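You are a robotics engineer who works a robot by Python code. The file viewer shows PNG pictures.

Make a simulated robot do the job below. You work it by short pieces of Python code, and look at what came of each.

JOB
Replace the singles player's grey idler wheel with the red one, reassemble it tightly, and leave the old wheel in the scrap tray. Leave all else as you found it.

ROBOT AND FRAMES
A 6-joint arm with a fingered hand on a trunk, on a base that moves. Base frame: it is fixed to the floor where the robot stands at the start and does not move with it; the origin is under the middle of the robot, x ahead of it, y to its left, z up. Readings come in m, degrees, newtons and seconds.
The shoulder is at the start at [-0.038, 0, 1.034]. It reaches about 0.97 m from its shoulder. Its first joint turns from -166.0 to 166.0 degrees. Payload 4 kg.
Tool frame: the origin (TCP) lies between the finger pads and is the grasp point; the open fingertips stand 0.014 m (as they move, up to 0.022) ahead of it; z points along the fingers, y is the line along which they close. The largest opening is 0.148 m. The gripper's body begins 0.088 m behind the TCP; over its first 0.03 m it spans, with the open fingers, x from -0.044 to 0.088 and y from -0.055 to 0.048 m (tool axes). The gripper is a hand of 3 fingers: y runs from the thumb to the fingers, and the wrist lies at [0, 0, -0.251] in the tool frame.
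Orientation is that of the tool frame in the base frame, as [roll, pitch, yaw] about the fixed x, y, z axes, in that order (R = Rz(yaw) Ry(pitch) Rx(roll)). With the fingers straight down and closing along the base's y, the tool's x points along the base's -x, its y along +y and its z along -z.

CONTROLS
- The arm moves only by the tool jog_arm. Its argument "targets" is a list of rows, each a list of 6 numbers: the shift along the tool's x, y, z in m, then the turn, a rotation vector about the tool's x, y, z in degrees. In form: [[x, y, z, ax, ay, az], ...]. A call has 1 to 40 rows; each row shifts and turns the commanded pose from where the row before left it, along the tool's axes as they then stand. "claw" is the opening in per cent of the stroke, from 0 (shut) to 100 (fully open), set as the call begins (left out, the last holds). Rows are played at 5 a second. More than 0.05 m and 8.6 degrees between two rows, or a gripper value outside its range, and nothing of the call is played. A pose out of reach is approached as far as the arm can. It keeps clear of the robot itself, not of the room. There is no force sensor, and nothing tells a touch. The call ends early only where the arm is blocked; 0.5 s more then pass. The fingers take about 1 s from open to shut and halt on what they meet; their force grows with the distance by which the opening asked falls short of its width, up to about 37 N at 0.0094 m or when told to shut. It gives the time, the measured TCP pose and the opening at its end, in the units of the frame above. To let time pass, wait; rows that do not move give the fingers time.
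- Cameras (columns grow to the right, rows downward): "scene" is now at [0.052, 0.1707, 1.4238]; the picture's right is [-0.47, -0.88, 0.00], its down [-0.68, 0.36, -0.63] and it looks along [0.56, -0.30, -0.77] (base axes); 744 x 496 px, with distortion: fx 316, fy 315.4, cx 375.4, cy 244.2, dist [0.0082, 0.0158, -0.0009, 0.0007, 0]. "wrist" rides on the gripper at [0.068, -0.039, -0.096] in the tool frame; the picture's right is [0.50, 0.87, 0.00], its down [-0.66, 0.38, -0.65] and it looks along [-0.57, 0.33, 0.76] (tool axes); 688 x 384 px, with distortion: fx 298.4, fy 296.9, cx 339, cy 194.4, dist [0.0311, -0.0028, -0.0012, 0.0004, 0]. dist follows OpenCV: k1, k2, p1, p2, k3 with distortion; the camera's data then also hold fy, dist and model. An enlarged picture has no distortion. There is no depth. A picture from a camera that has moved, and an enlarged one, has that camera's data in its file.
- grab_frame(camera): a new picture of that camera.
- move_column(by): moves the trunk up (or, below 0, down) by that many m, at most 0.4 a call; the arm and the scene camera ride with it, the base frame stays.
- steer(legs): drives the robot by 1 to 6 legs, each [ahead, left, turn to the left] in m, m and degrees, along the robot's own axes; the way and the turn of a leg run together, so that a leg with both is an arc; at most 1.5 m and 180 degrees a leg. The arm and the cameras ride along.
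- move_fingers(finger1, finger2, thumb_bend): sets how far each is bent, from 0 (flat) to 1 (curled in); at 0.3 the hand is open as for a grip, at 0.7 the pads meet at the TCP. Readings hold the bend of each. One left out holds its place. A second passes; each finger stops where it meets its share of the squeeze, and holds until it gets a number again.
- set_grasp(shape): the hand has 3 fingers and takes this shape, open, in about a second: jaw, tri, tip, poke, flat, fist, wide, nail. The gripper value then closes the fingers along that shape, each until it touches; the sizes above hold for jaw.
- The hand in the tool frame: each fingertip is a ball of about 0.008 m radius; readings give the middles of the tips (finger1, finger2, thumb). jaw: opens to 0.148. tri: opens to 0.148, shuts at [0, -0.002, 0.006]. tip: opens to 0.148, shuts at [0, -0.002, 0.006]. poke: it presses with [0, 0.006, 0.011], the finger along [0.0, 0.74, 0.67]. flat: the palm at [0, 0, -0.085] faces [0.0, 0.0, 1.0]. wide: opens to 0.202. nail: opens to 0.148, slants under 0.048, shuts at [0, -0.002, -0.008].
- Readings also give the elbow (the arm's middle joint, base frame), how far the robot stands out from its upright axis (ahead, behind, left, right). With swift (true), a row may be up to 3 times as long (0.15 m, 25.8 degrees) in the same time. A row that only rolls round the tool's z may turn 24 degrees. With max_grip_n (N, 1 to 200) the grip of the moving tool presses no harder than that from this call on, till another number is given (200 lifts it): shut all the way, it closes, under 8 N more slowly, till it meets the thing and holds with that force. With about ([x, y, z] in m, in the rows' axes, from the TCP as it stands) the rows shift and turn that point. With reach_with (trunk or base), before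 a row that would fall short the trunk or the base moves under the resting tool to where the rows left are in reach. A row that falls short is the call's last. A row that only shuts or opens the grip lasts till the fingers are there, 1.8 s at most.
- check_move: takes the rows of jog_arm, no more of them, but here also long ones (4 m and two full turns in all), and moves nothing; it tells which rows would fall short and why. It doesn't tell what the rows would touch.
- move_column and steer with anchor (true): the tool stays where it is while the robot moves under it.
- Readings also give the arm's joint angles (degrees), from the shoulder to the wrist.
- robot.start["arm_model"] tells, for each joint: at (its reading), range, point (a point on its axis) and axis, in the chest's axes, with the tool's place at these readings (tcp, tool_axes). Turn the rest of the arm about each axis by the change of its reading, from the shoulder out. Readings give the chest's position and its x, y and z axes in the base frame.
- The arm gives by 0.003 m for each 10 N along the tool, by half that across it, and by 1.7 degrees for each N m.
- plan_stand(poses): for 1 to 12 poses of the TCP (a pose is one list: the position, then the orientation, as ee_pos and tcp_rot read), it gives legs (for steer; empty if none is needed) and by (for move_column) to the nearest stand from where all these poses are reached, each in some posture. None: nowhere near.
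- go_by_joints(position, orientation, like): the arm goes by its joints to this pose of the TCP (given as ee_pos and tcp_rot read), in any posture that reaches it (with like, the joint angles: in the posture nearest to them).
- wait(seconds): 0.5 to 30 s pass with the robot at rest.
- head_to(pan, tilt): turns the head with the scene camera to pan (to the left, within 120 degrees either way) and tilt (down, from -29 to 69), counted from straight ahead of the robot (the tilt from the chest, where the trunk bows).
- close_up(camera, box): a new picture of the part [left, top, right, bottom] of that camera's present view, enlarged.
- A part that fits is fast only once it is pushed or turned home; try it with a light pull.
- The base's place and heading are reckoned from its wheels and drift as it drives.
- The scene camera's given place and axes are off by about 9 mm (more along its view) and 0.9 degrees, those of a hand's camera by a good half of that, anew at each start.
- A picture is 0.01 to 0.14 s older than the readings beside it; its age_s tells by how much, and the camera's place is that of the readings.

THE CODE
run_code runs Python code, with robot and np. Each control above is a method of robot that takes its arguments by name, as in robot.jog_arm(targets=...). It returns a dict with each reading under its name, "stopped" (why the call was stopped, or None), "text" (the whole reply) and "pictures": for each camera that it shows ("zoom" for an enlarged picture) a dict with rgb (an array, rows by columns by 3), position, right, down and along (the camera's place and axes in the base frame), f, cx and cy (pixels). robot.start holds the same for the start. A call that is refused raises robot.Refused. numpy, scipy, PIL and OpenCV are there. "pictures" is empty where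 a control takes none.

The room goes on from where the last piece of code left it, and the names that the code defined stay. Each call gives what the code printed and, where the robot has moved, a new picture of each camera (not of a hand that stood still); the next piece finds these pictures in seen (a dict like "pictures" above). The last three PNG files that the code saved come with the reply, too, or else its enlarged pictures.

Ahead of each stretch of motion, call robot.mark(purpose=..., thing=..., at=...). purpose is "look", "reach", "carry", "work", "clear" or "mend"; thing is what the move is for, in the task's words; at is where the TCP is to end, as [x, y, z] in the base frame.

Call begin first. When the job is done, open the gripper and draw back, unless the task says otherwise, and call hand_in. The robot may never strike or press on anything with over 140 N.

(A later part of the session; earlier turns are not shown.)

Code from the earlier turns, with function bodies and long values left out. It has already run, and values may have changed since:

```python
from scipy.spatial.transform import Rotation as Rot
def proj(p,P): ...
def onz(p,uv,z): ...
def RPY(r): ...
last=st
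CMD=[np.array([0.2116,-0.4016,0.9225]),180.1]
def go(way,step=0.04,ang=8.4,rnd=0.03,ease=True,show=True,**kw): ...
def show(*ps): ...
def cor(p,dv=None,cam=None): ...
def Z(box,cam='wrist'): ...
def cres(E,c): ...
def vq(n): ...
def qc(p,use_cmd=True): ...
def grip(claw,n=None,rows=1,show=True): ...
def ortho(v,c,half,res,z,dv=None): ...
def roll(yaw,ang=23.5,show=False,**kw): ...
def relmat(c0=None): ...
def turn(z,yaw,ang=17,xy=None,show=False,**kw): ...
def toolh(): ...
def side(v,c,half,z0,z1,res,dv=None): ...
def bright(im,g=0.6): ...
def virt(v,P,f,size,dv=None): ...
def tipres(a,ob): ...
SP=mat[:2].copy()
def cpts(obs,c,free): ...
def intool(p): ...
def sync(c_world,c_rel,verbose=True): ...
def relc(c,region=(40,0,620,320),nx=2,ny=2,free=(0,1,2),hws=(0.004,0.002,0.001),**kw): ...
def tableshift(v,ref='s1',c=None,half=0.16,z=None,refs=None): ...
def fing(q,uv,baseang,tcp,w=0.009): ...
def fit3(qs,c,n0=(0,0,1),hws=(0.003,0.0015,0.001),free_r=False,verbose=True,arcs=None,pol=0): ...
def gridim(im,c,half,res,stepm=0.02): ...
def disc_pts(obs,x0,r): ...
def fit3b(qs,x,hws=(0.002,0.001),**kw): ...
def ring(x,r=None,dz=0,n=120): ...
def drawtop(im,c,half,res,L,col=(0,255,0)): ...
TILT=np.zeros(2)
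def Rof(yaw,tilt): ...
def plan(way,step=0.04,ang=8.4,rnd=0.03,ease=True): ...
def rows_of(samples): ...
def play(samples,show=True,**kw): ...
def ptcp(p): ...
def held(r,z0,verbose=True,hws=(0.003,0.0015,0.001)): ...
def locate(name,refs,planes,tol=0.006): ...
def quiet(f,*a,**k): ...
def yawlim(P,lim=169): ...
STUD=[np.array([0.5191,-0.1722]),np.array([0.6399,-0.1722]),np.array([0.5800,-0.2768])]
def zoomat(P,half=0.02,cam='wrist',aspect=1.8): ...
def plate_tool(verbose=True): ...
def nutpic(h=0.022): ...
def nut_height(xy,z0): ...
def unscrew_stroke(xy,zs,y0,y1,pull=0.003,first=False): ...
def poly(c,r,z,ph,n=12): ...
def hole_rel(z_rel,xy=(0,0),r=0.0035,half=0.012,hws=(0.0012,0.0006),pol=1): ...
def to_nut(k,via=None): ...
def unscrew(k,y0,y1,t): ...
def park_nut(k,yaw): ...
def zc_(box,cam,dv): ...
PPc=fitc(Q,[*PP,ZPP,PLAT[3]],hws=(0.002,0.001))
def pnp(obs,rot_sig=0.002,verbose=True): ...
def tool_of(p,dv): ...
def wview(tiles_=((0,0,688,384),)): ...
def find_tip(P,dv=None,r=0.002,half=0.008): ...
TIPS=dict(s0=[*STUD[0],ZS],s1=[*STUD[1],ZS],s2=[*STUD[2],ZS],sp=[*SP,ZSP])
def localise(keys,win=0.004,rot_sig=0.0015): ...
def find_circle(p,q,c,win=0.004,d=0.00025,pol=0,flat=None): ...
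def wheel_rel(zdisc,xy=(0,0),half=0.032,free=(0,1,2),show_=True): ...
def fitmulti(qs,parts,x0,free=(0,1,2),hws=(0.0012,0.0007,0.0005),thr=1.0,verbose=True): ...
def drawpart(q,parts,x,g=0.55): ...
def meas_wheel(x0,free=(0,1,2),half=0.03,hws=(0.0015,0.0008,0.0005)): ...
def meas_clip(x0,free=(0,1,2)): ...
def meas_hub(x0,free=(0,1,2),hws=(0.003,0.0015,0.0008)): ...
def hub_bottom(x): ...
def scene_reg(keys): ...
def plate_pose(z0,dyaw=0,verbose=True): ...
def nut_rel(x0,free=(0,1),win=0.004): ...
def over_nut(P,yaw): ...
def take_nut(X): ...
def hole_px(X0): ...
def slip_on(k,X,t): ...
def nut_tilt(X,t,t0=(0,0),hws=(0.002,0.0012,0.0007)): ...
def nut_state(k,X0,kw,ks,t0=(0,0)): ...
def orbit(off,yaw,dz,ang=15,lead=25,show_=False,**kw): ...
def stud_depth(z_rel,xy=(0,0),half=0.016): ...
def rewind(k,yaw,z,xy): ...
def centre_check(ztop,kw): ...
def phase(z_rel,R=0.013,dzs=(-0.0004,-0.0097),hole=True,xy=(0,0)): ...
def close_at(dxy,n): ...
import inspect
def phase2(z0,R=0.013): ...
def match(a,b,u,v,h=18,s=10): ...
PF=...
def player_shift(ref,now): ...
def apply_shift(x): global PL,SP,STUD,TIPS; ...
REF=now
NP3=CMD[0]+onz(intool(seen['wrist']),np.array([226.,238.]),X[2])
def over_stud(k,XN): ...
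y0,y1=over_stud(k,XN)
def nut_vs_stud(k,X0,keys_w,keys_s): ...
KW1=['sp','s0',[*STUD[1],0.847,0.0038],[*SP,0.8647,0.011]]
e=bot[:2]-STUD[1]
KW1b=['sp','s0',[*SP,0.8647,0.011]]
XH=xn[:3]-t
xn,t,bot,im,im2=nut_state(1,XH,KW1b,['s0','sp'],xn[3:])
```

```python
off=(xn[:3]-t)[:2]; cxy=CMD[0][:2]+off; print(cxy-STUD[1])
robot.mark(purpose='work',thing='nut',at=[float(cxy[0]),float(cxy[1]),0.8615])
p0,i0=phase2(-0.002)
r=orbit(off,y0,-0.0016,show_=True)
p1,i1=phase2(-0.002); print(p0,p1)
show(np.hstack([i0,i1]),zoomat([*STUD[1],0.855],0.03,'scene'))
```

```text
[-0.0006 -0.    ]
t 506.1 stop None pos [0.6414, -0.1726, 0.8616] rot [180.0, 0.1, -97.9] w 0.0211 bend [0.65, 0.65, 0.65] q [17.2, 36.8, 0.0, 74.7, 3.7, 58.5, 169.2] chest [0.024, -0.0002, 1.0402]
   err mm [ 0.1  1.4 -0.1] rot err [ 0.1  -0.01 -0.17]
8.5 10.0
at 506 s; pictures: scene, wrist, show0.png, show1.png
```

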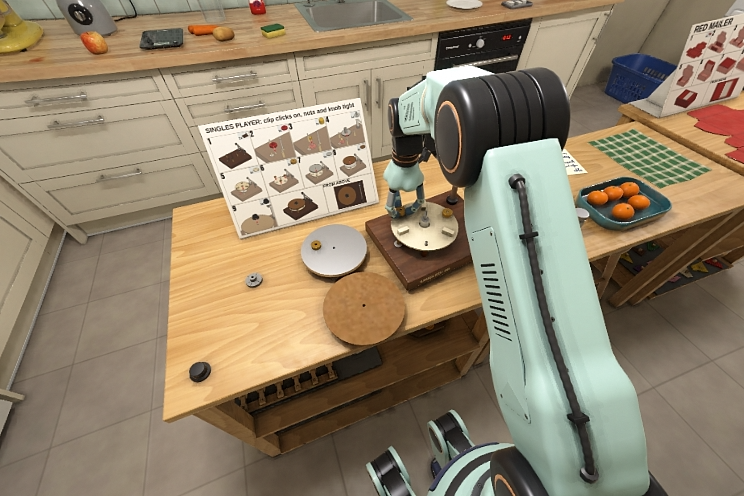

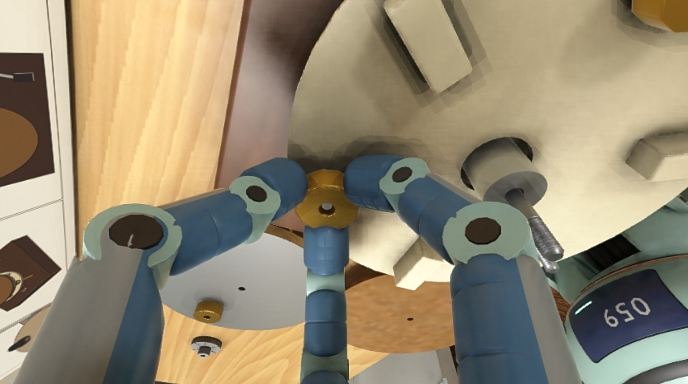

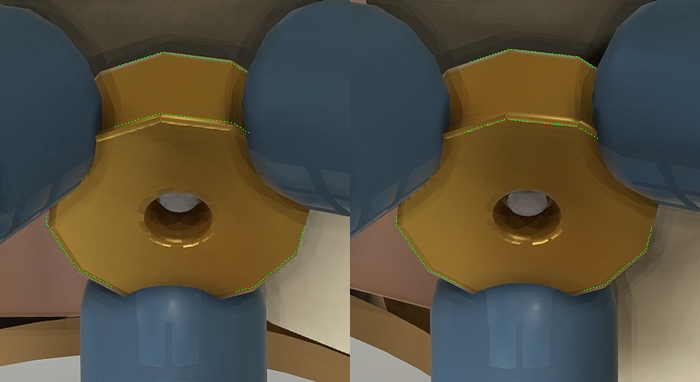

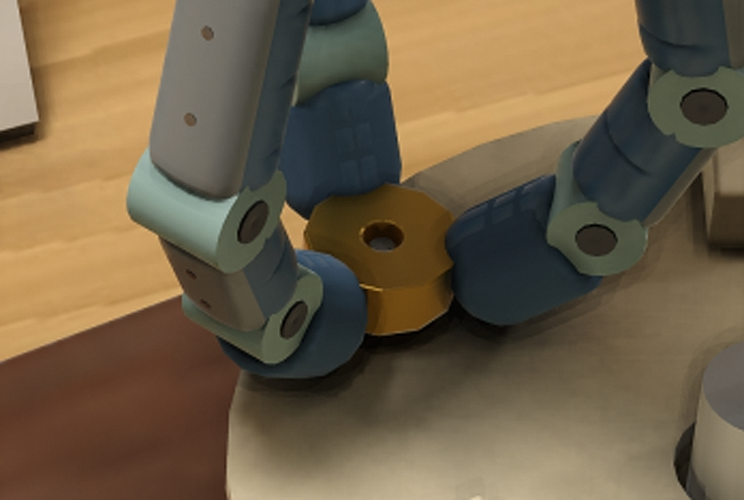

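```python
cxy=STUD[1]-np.array([0.0006,0.0005])
ims=[]
for z in (0.8628,0.8620):
    rewind(1,y1,z,cxy); grip(0,12,show=False)
    pa,ia=phase2(-0.0015)
    r=orbit(np.zeros(2),y0,-0.0008,show_=True)
    pb,ib=phase2(-0.0015); print(pa,pb); ims+=[ia,ib]
    if r['stopped']: break
now=Z([355,185,515,295],'scene')
show(np.hstack(ims),zoomat([*STUD[1],0.855],0.03,'scene'),(REF['rgb']//2+now['rgb']//2))
```

```text
t 517.8 stop None pos [0.6385, -0.1701, 0.8617] rot [-179.9, 0.0, -97.9] w 0.0182 bend [0.65, 0.65, 0.65] q [17.0, 36.3, 0.0, 75.8, 3.7, 57.8, 169.3] chest [0.0241, -0.0001, 1.0402]
   err mm [-0.2  2.5 -0.3] rot err [-0.01 -0.1  -0.17]
3.5 3.0
t 530.2 stop None pos [0.6396, -0.1702, 0.8611] rot [-179.8, 0.0, -98.1] w 0.0212 bend [0.65, 0.65, 0.64] q [17.1, 36.3, 0.0, 75.9, 3.7, 57.5, 169.4] chest [0.0243, -0.0005, 1.0402]
   err mm [ 0.9  2.4 -0.1] rot err [-0.03 -0.2  -0.37]
26.5 27.5
at 530 s; pictures: scene, wrist, show0.png, show1.png, show2.png
```

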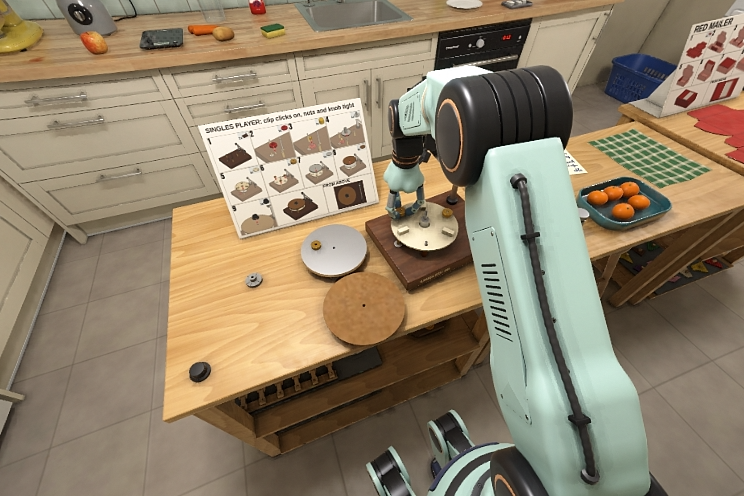

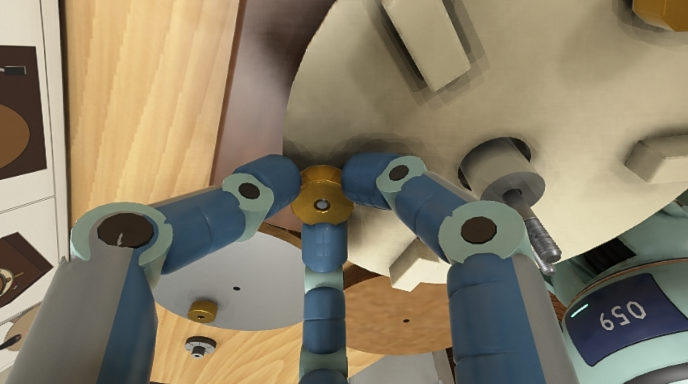

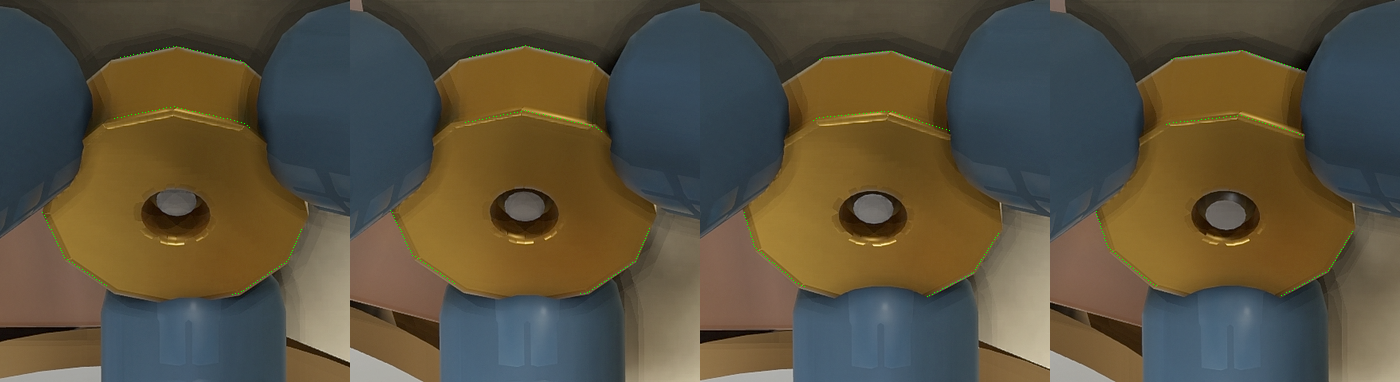

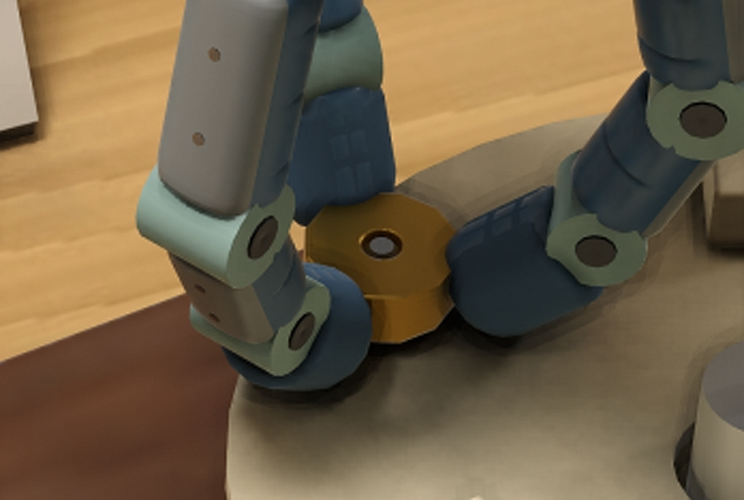

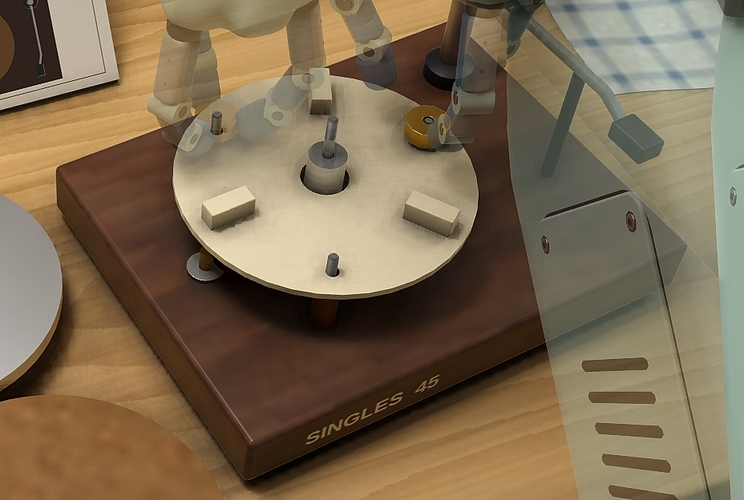

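```python
rewind(1,y0+245,0.8618,cxy); r=grip(0,34)
pa,ia=phase2(-0.0012); ya=CMD[1]
r=turn(0.8616,CMD[1]-140,ang=12,show=True)
pb,ib=phase2(-0.0008); print(pa,pb,'lag',(pb-pa)%30)
now=Z([355,185,515,295],'scene')
show(np.hstack([ia,ib]),(REF['rgb']//2+now['rgb']//2))
```

```text
t 535.1 stop None pos [0.639, -0.17, 0.8618] rot [179.9, 0.1, 147.2] w 0.0205 bend [0.66, 0.65, 0.64] q [17.1, 36.3, 0.0, 75.8, 3.7, 57.7, -75.7] chest [0.0243, -0.0002, 1.0402]
   tips [[0.0137, 0.0084, 0.0045], [-0.0154, 0.0082, 0.0047], [-0.0004, -0.0168, 0.0055]] err mm [0.3 2.6 0. ]
t 538.4 stop None pos [0.6381, -0.1722, 0.8609] rot [179.7, 0.0, 7.3] w 0.0205 bend [0.65, 0.67, 0.64] q [17.0, 36.3, 0.0, 76.0, 3.5, 57.6, 64.2] chest [0.0242, -0.0004, 1.0402]
   err mm [-0.6  0.4 -0.7] rot err [-0.3  -0.04  0.03]
22.5 28.0 lag 5.5
at 538 s; pictures: scene, wrist, show0.png, show1.png
```

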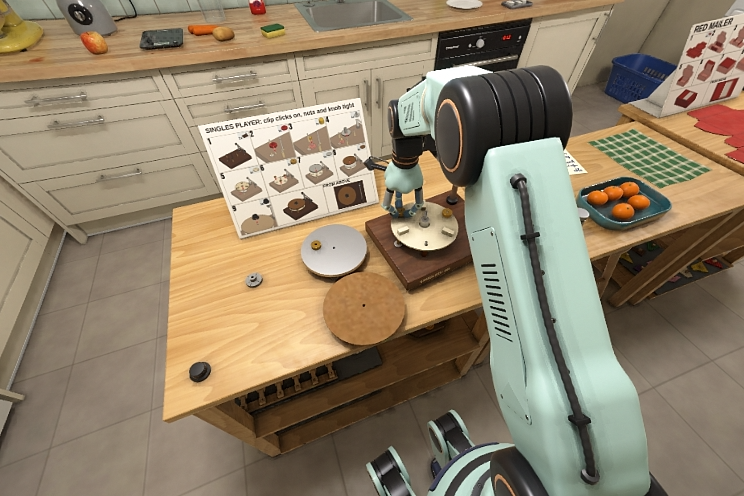

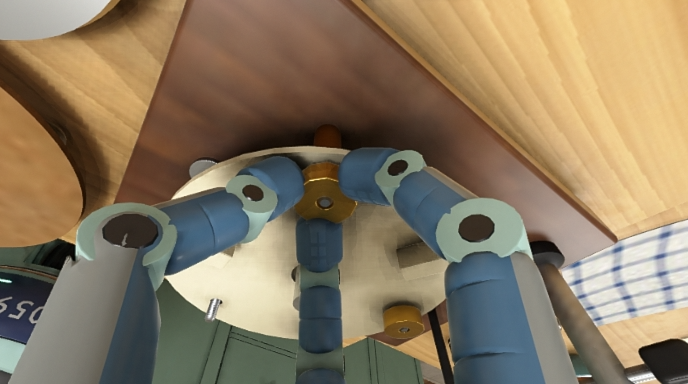

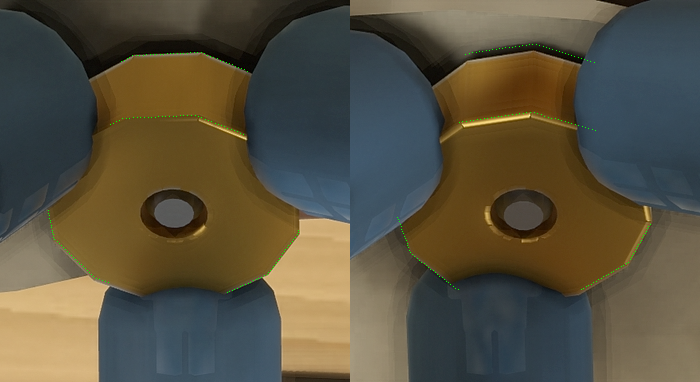

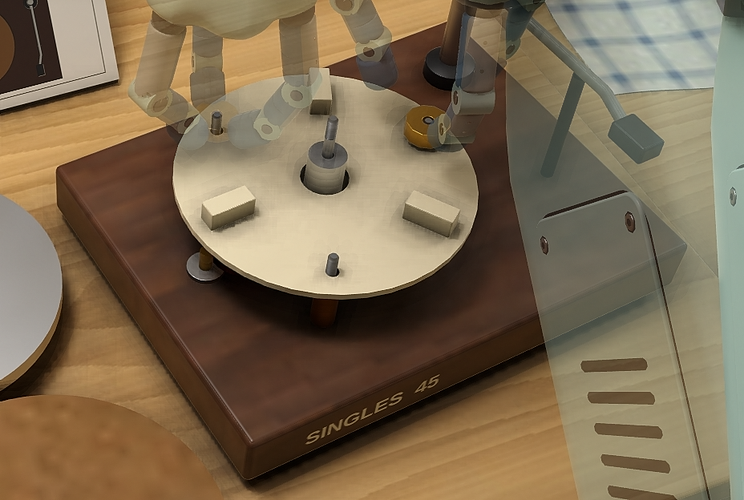

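```python
def twist(steps,p_prev,lag,z,zr=-0.0005,stop=27):
    ims=[]
    for s in steps:
        r=turn(z,CMD[1]-s,ang=7)
        p,i=phase2(zr); d=(p-p_prev+5)%30-5; lag+=d; p_prev=p; ims.append(i)
        re=Rot.from_matrix(RPY(r['tcp_rot'])@Rof(CMD[1],TILT).T).as_rotvec(degrees=True)
        print('step',s,'phase',p,'lag',lag,'rot err',round(re[2],2),'err',np.round((np.array(r['ee_pos'])-CMD[0])*1000,1),'J6',r['joint angles'][-1],'bend',r['bend'])
        if lag>=stop or r['stopped']: break
    return p_prev,lag,ims
pp,lag,ims=twist([20,20],pb,5.5,0.8618)
now=Z([355,185,515,295],'scene')
show(np.hstack([ib]+ims),(REF['rgb']//2+now['rgb']//2))
```

```text
step 20 phase 10.0 lag 17.5 rot err 0.03 err [-1.7  1.9 -0.5] J6 83.9 bend [0.65, 0.67, 0.64]
step 20 phase 27.5 lag 35.0 rot err 0.13 err [ 0.7  1.4 -1.1] J6 104.1 bend [0.67, 0.66, 0.65]
at 541 s; pictures: scene, wrist, show0.png, show1.png
```

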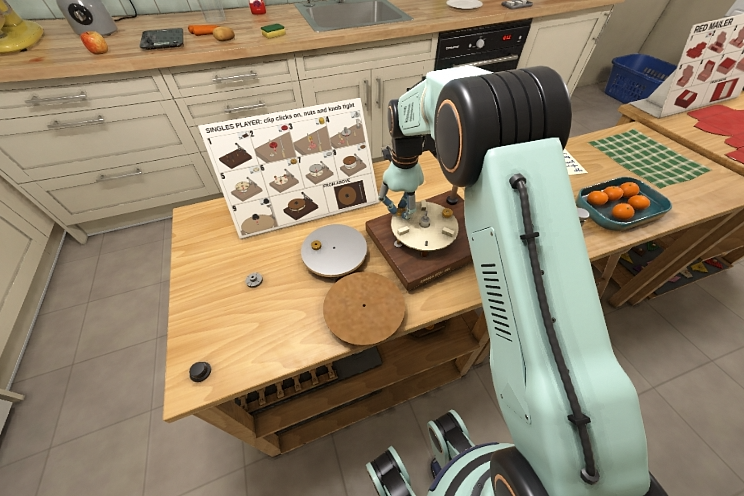

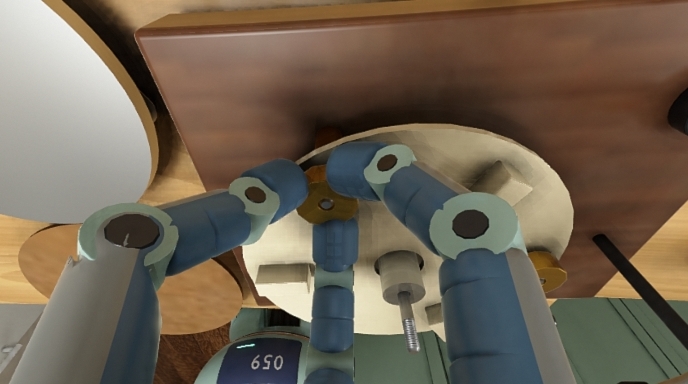

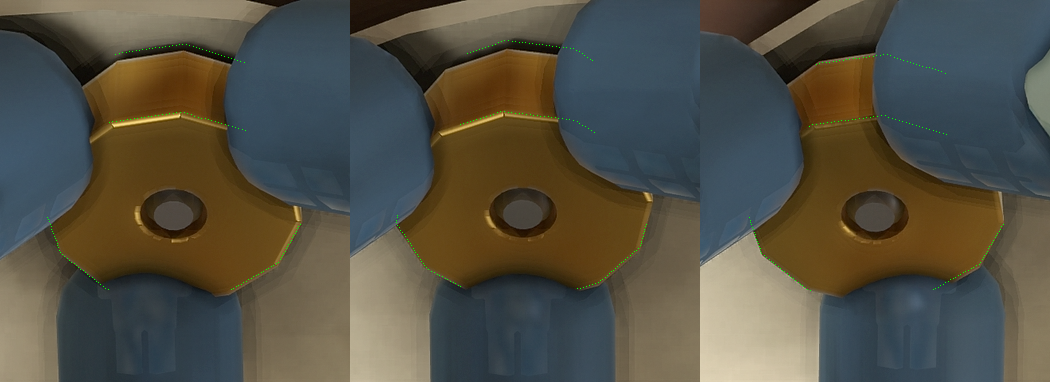

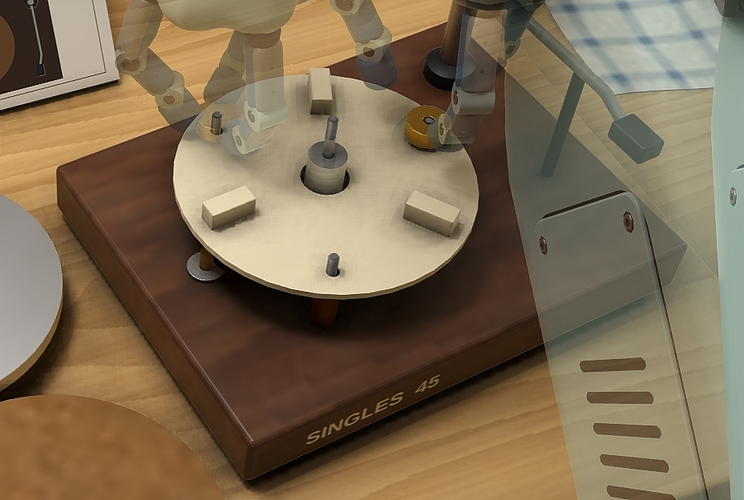

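```python
pp,lag,ims2=twist([11],pp,lag,0.8622)
now=Z([355,185,515,295],'scene')
show(np.hstack([ims[-1]]+ims2),(REF['rgb']//2+now['rgb']//2))
```

```text
step 11 phase 28.5 lag 36.0 rot err 0.43 err [ 1.2  1.  -1.3] J6 114.8 bend [0.67, 0.66, 0.65]
at 542 s; pictures: scene, wrist, show0.png, show1.png
```

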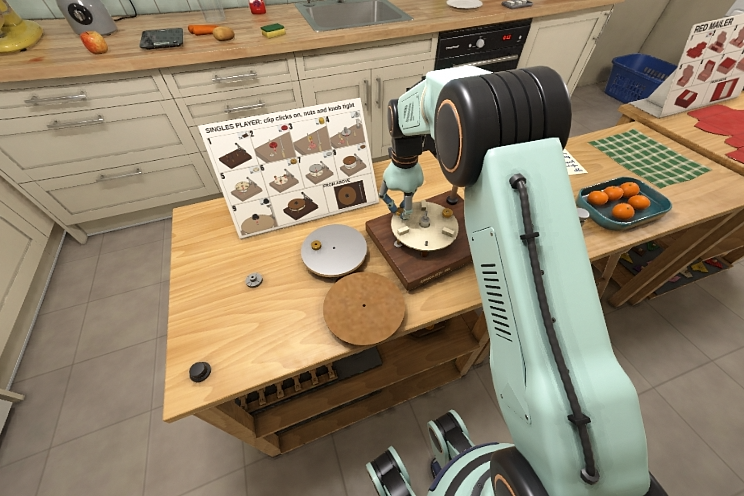

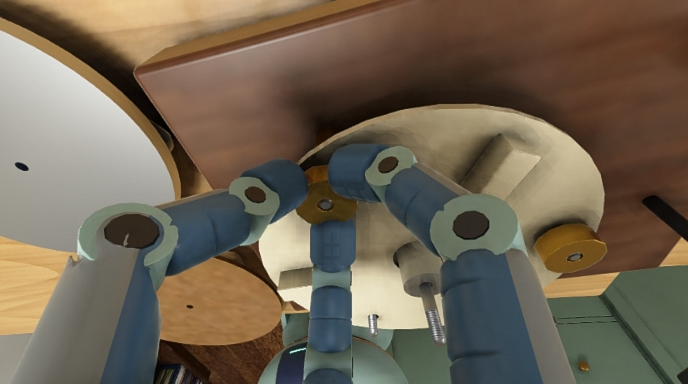

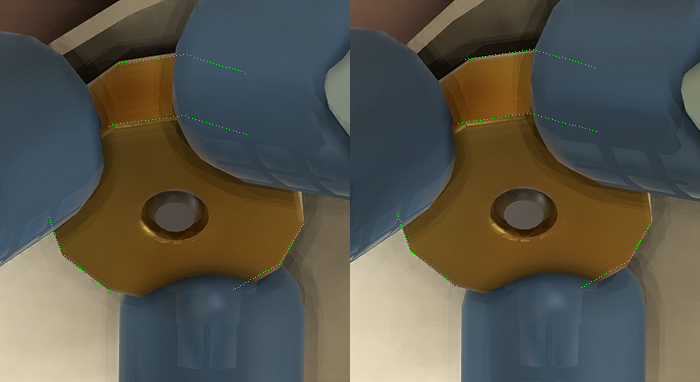

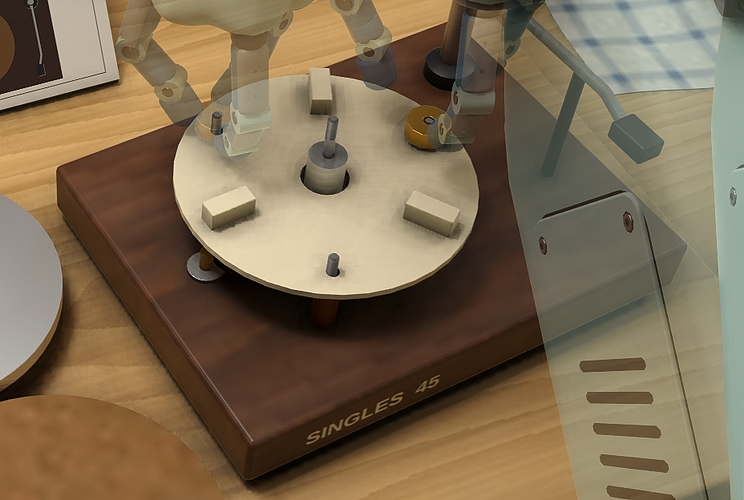

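```python
robot.mark(purpose='clear',thing='nut',at=[float(cxy[0]),float(cxy[1]),0.90])
grip(30,show=False)
s_rel=zoomat([*STUD[1],0.855],0.025,'scene')
P=NP3; yaw=228; print(yawlim([*P[:2],0.81]))
robot.mark(purpose='reach',thing='nut',at=[float(P[0]),float(P[1]),0.8095])
go([(*cxy,0.886,CMD[1])],step=0.013,ease=False,show=False)
go([(CMD[0][0]+0.002,CMD[0][1]+0.008,0.925,CMD[1]+15),(P[0],P[1],0.895,yaw-15),(P[0],P[1],0.835,yaw)],step=0.04,rnd=0.03,ang=16,swift=True,claw=27)
c=quiet(relc,PPc,region=(0,0,688,384)); print('platter rel',c*1000,'expected',(PPc[:3]-CMD[0])*1000)
X,img=nut_rel([0,0,c[2]+0.013],win=0.006); print(X*1000); show(img,s_rel)
```

```text
(np.float64(-73.04235820499734), np.float64(264.95764179500264))
t 548.5 stop None pos [0.6805, 0.0572, 0.8352] rot [179.9, 0.3, -132.1] w 0.039 bend [0.6, 0.59, 0.6] q [-5.2, 40.9, 0.0, 70.6, -0.9, 57.8, -132.2] chest [0.023, -0.0013, 1.0403]
   err mm [1.7 1.  0.2] rot err [ 0.29 -0.13 -0.1 ]
platter rel [-23.1049 -38.2567 -42.9428  85.5565] expected [-22.8868 -40.0747 -40.5975]
[ -0.6314   0.6988 -29.9428]
at 548 s; pictures: scene, wrist, show0.png, show1.png
```

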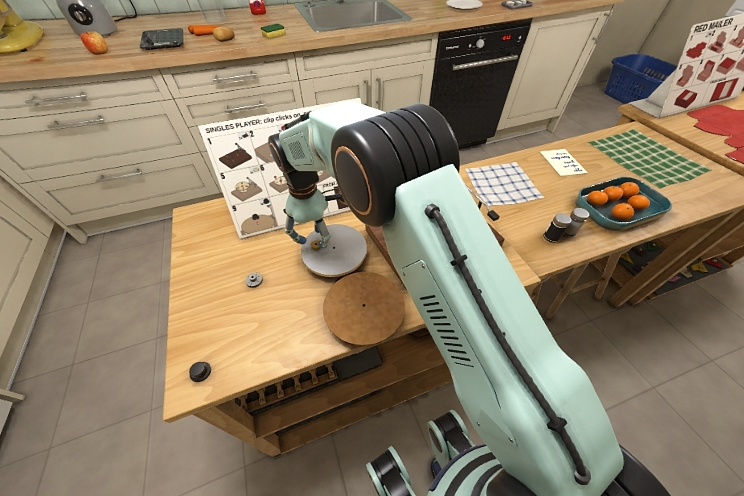

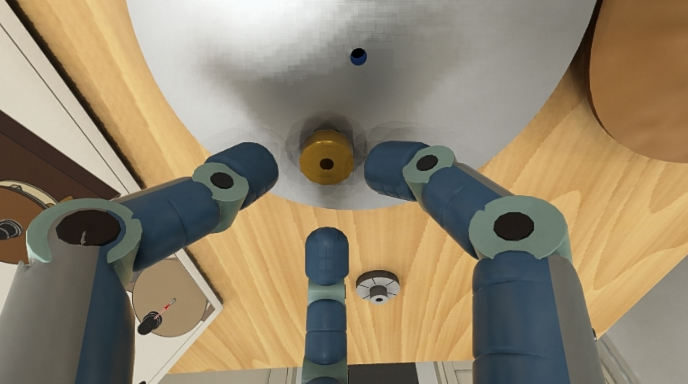

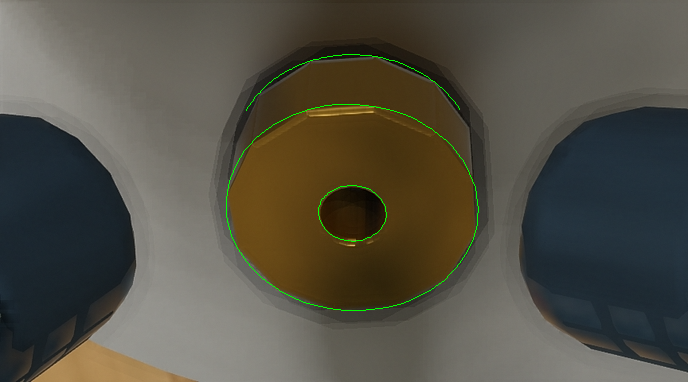

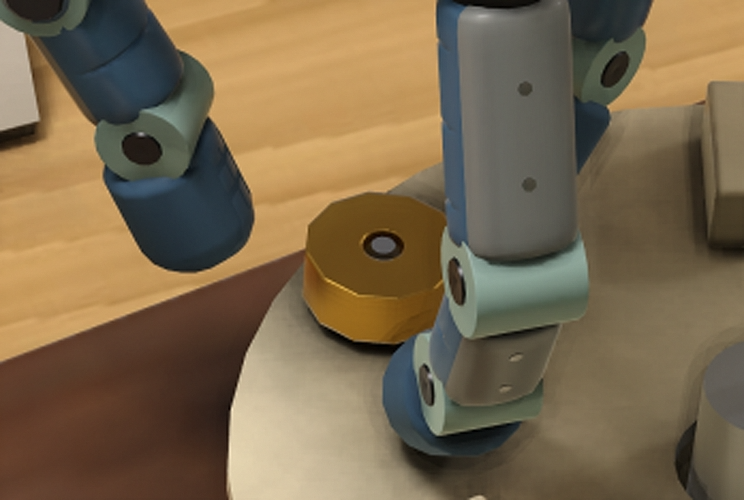

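```python
X=np.array([-0.0006,0.0,-0.0287])
XN,img=take_nut(X); print(last['ee_pos'],CMD)
if 0.018<last['gripper_width']<0.026:
    k=0; y0,y1=over_stud(k,XN*np.array([0.8,0.8,1]))
show(img,nutpic(0.03),zoomat([*STUD[0],0.87],0.06,'scene'))
```

```text
before grip [ 0.3418 -0.0499 -2.5143]
gripped [-0.3901  1.4583 -2.5143] 0.0194
[0.679, 0.0589, 0.8096] [array([0.6782, 0.0562, 0.8075]), 228.0]
t 554.8 stop None pos [0.5178, -0.1706, 0.8859] rot [179.7, 0.3, -125.9] w 0.0197 bend [0.65, 0.65, 0.65] q [21.5, 19.2, 0.0, 103.5, 5.6, 47.5, -168.8] chest [0.023, -0.0014, 1.0403]
   err mm [-1.   1.6 -0.1] rot err [ 0.42  0.07 -0.32]
at 555 s; pictures: scene, wrist, show0.png, show1.png, show2.png
```

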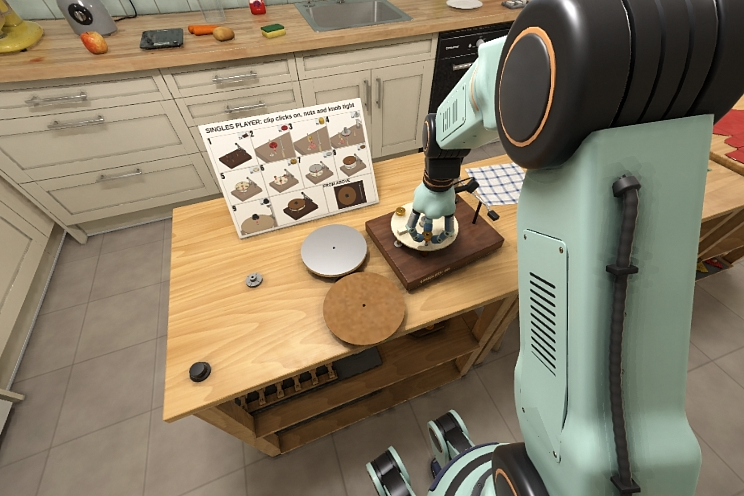

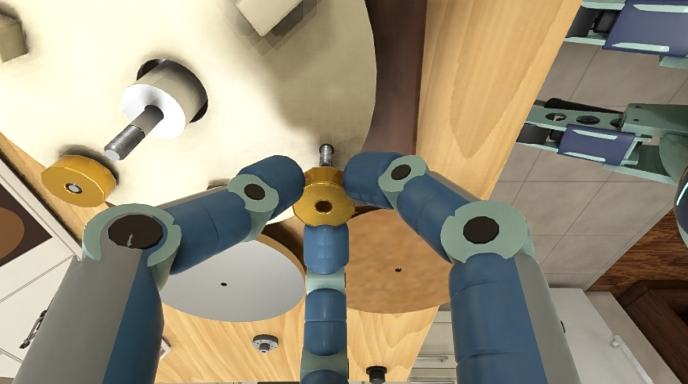

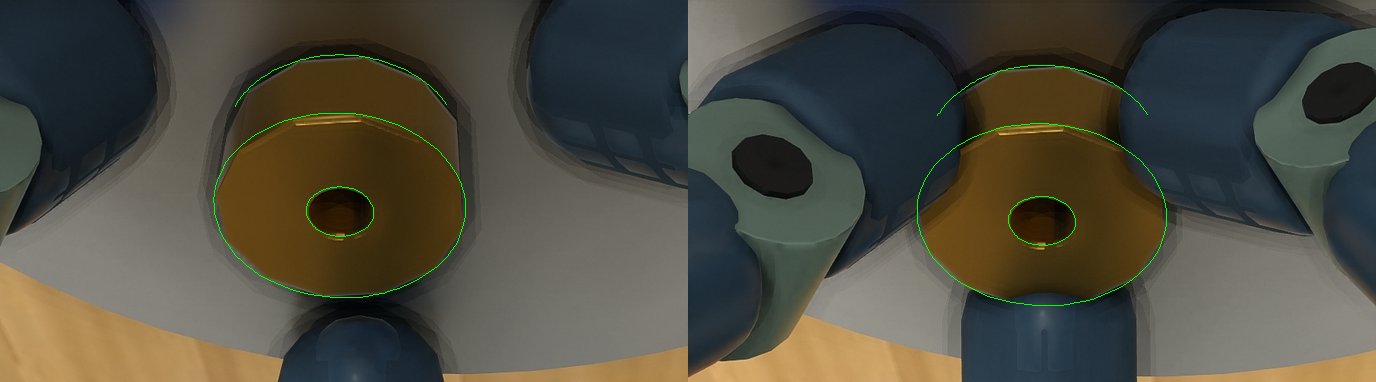

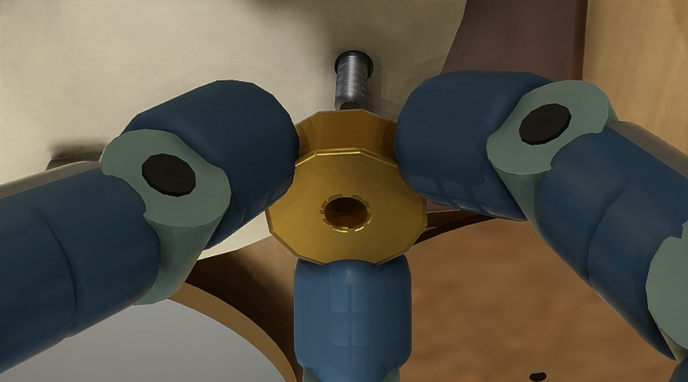

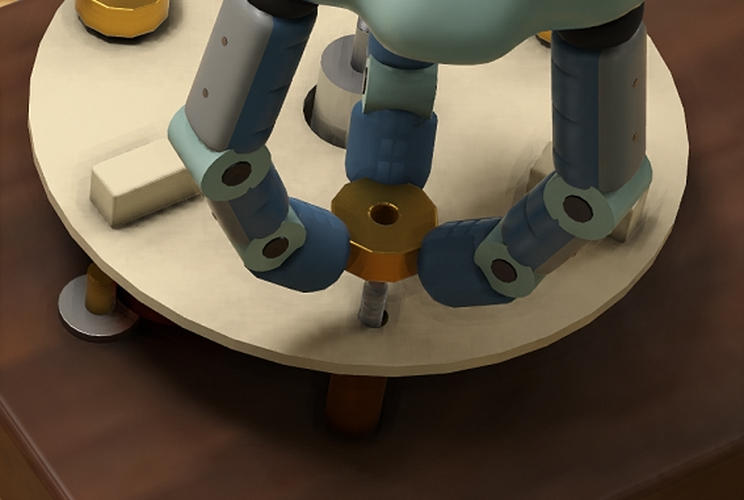

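```python
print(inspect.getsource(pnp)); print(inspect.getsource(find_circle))
obs=[]
for k_ in ['s0','s1','sp']:
    c=np.array(TIPS[k_]+[0.002]); uv,im,_=find_circle(REF,cor(REF,cam='scene'),c,0.003,d=0.0005); obs.append((REF,uv,c[:3])); print(k_,uv,proj(cor(REF,cam='scene'),c[:3]))
dvR=pnp(obs,0.001); qR=cor(REF,dvR,'scene')
FE={k:(u,v,onz(qR,np.array([u,v],float),z)) for k,(u,v,z) in PF.items()}
def scene_reg2(names=('b1','txt','45','corner','cl','head','rest','b3','s0','s1','sp')):
    now=Z([355,185,515,295],'scene'); obs=[]
    for k in names:
        u,v,P=FE[k]
        try: d,sc=match(REF['rgb'],now['rgb'],u,v)
        except Exception: continue
        if sc>0.93: obs.append((now,np.array([u,v])+d,P)); print(k,np.round(d,1),end=' ')
    return pnp(obs,0.001)
print(scene_reg2())
```

```text
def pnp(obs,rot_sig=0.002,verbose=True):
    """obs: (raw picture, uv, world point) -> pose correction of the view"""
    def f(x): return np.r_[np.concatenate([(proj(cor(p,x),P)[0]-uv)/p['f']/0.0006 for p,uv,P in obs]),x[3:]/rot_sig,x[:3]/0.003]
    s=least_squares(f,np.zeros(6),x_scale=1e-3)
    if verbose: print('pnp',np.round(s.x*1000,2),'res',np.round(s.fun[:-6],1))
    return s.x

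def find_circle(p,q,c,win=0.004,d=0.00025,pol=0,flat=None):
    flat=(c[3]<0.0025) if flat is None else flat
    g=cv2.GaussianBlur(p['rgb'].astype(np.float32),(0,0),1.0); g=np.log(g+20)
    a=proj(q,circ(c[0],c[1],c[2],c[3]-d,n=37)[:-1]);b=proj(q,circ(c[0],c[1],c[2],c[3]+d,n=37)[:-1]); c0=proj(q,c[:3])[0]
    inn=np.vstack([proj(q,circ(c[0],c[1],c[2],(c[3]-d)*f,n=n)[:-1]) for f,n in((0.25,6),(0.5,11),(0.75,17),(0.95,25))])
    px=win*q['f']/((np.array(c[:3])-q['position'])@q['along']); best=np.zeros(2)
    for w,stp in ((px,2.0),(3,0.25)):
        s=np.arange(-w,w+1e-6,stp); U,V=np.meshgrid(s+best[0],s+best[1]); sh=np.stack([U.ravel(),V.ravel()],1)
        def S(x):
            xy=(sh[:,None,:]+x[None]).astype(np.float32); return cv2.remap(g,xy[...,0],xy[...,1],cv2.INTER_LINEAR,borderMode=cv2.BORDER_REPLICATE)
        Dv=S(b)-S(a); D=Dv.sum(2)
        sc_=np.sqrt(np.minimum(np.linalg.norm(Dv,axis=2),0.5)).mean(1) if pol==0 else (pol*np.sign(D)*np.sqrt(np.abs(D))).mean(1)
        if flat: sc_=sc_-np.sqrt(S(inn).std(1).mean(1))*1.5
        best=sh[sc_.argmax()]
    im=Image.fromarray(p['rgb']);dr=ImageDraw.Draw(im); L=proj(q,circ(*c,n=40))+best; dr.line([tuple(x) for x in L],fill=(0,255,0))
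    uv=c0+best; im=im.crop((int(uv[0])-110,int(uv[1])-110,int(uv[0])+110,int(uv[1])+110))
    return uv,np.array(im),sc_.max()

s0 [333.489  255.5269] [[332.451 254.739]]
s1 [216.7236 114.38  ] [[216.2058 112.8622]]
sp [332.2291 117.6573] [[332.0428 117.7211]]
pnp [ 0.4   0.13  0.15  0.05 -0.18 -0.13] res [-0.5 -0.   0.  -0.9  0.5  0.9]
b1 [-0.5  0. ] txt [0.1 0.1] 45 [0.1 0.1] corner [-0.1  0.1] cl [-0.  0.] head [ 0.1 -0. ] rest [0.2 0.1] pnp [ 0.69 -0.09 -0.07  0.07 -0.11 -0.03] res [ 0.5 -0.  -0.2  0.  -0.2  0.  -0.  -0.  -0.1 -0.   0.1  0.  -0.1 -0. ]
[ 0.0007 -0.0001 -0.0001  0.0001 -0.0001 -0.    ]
at 555 s; pictures: 1675_zoom.png
```

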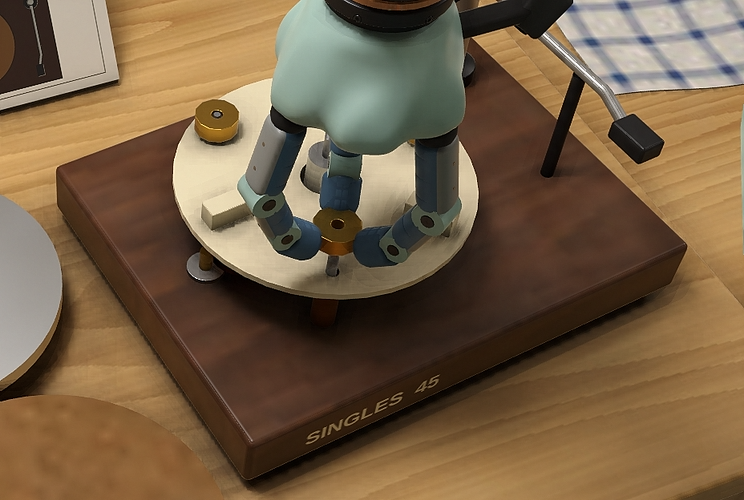

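```python
_sr=scene_reg
def scene_reg(keys): return quiet(scene_reg2) if keys is None else _sr(keys)
KW0=['sp','s1',[*STUD[0],0.847,0.0038],[*SP,0.8647,0.011]]
X,t,im=nut_vs_stud(0,np.array([-0.0004,0.0014,-0.0025]),KW0,None)
xn,t,bot,im,im2=nut_state(0,X-t,KW0,None); show(im,im2)
```

```text
pnp [ 0.75 -0.17 -1.55  1.84 -0.9  -3.67] res [ 0.6 -2.4 -2.7 -0.7 -0.2  1.5  1.6  2.3]
tool [ 519.18 -170.82  886.39] - cmd [0.37 1.4  0.39]
nut top [ 518.5762 -170.4792  885.6192] [0.0002, 0.0002] in hand [-0.6076  0.3418 -0.7729] error [0.0751 0.9534]
tool-cmd [0.39 1.4  0.35] nut top [ 518.59 -170.46  885.78] (hole [ 518.59 -170.51  885.56] ) in hand [-0.6   0.36 -0.57] tilt [-0.3  1.1] | bottom error [-0.15  0.9 ] z 872.8
at 555 s; pictures: show0.png, show1.png
```

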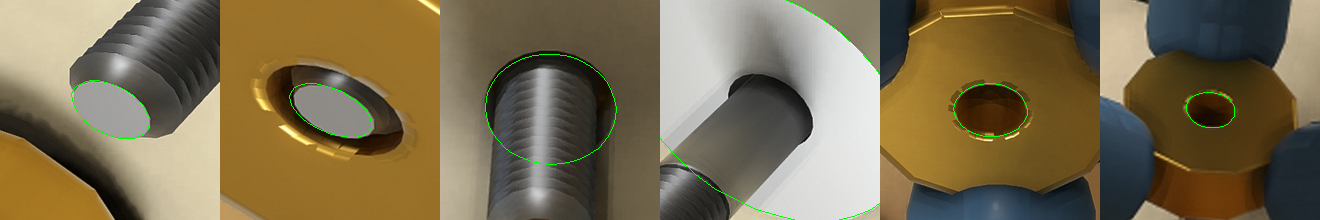

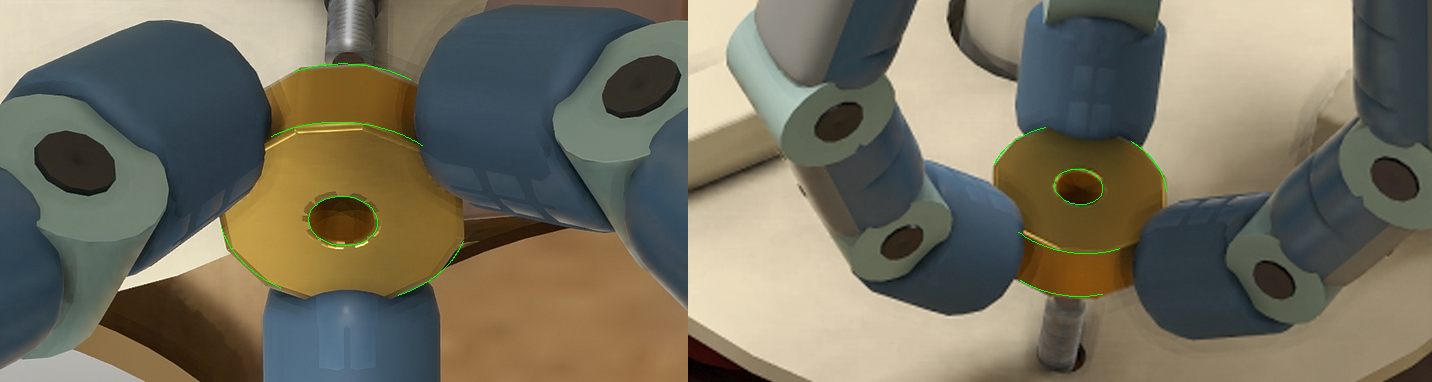

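```python
e=bot[:2]-STUD[0]; XH=xn[:3]-t
go([(CMD[0][0]-e[0],CMD[0][1]-e[1],CMD[0][2]-(bot[2]-0.8622),CMD[1])],step=0.005)
KW0b=['sp','s1',[*SP,0.8647,0.011]]
xn,t,bot,im,im2=nut_state(0,XH,KW0,None,xn[3:]); show(im,im2)
```

```text
t 556.0 stop None pos [0.5184, -0.1714, 0.8753] rot [180.0, 0.2, -126.0] w 0.0197 bend [0.65, 0.65, 0.65] q [21.5, 20.2, 0.0, 103.8, 5.7, 46.2, -169.0] chest [0.023, -0.0013, 1.0403]
   err mm [-0.6  1.7 -0.1] rot err [ 0.16 -0.12 -0.42]
tool-cmd [0.6  1.12 1.94] nut top [ 518.98 -171.46  876.58] (hole [ 518.92 -171.61  876.45] ) in hand [-0.58  0.54 -0.78] tilt [-0.2  1.2] | bottom error [ 0.21 -0.07] z 863.6
at 556 s; pictures: scene, wrist, show0.png, show1.png
```

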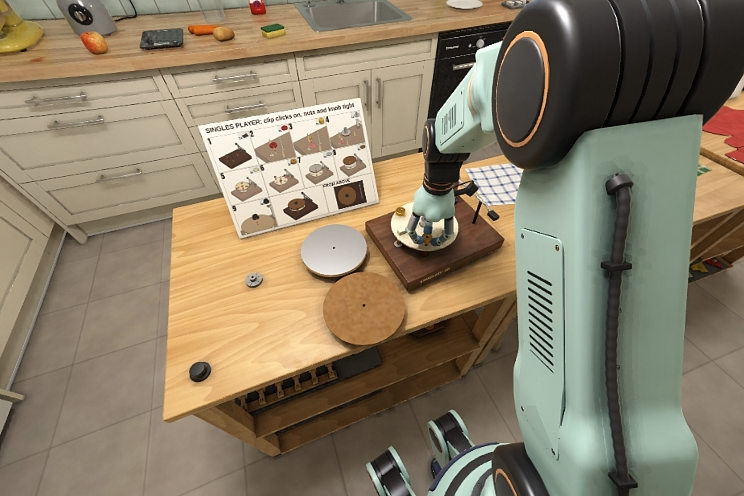

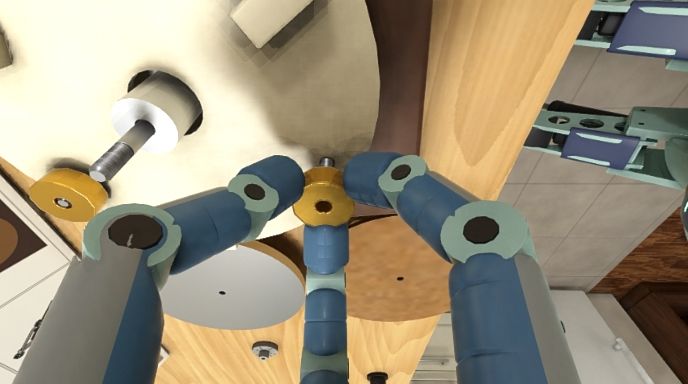

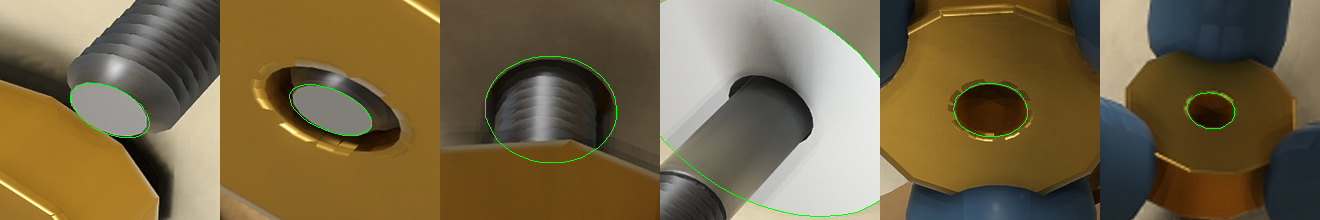

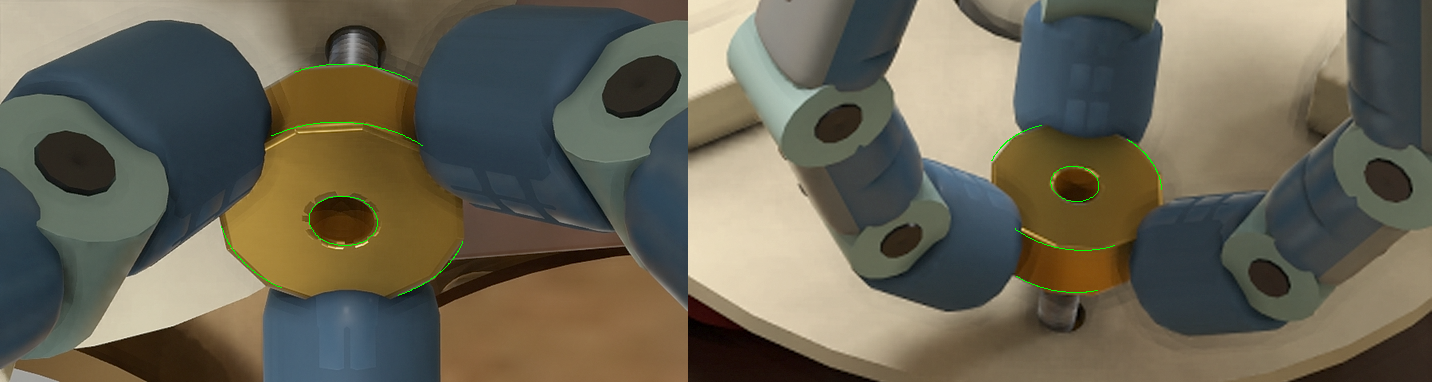

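```python
XH=xn[:3]-t
go([(CMD[0][0]-0.0002,CMD[0][1],CMD[0][2]-0.0062,CMD[1])],step=0.003)
xn,t,bot,im,im2=nut_state(0,XH,KW0b,None,xn[3:])
if bot[2]<0.8588 and np.linalg.norm(bot[:2]-STUD[0])<0.0012:
    XH=xn[:3]-t
    go([(CMD[0][0],CMD[0][1],CMD[0][2]-(xn[2]-0.863)-0.0006,CMD[1])],step=0.004)
    xn,t,bot,im,im2=nut_state(0,XH,KW0b,None,xn[3:])
show(im,im2)
```

```text
t 557.2 stop None pos [0.5196, -0.1719, 0.8691] rot [180.0, 0.2, -126.0] w 0.0197 bend [0.65, 0.65, 0.65] q [21.4, 20.8, 0.0, 104.0, 5.7, 45.4, -169.0] chest [0.023, -0.0013, 1.0403]
   err mm [ 0.8  1.2 -0.1] rot err [ 0.16 -0.12 -0.42]
tool-cmd [1.03 1.04 1.52] nut top [ 519.16 -171.55  870.05] (hole [ 519.12 -171.72  869.97] ) in hand [-0.63  0.53 -0.69] tilt [0.1 1.2] | bottom error [ 0.37 -0.1 ] z 857.1
t 558.1 stop None pos [0.5202, -0.1723, 0.862] rot [180.0, 0.2, -126.0] w 0.0199 bend [0.65, 0.65, 0.65] q [21.3, 21.5, 0.0, 104.2, 5.7, 44.5, -169.0] chest [0.0226, -0.0015, 1.0403]
   err mm [1.4 0.8 0.4] rot err [ 0.16 -0.12 -0.42]
tool-cmd [0.41 0.74 2.59] nut top [ 518.37 -171.77  863.65] (hole [ 518.5  -172.07  863.09] ) in hand [-0.8   0.61 -0.51] tilt [0.3 0.8] | bottom error [-0.31 -0.27] z 850.7
at 558 s; pictures: scene, wrist, show0.png, show1.png
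```

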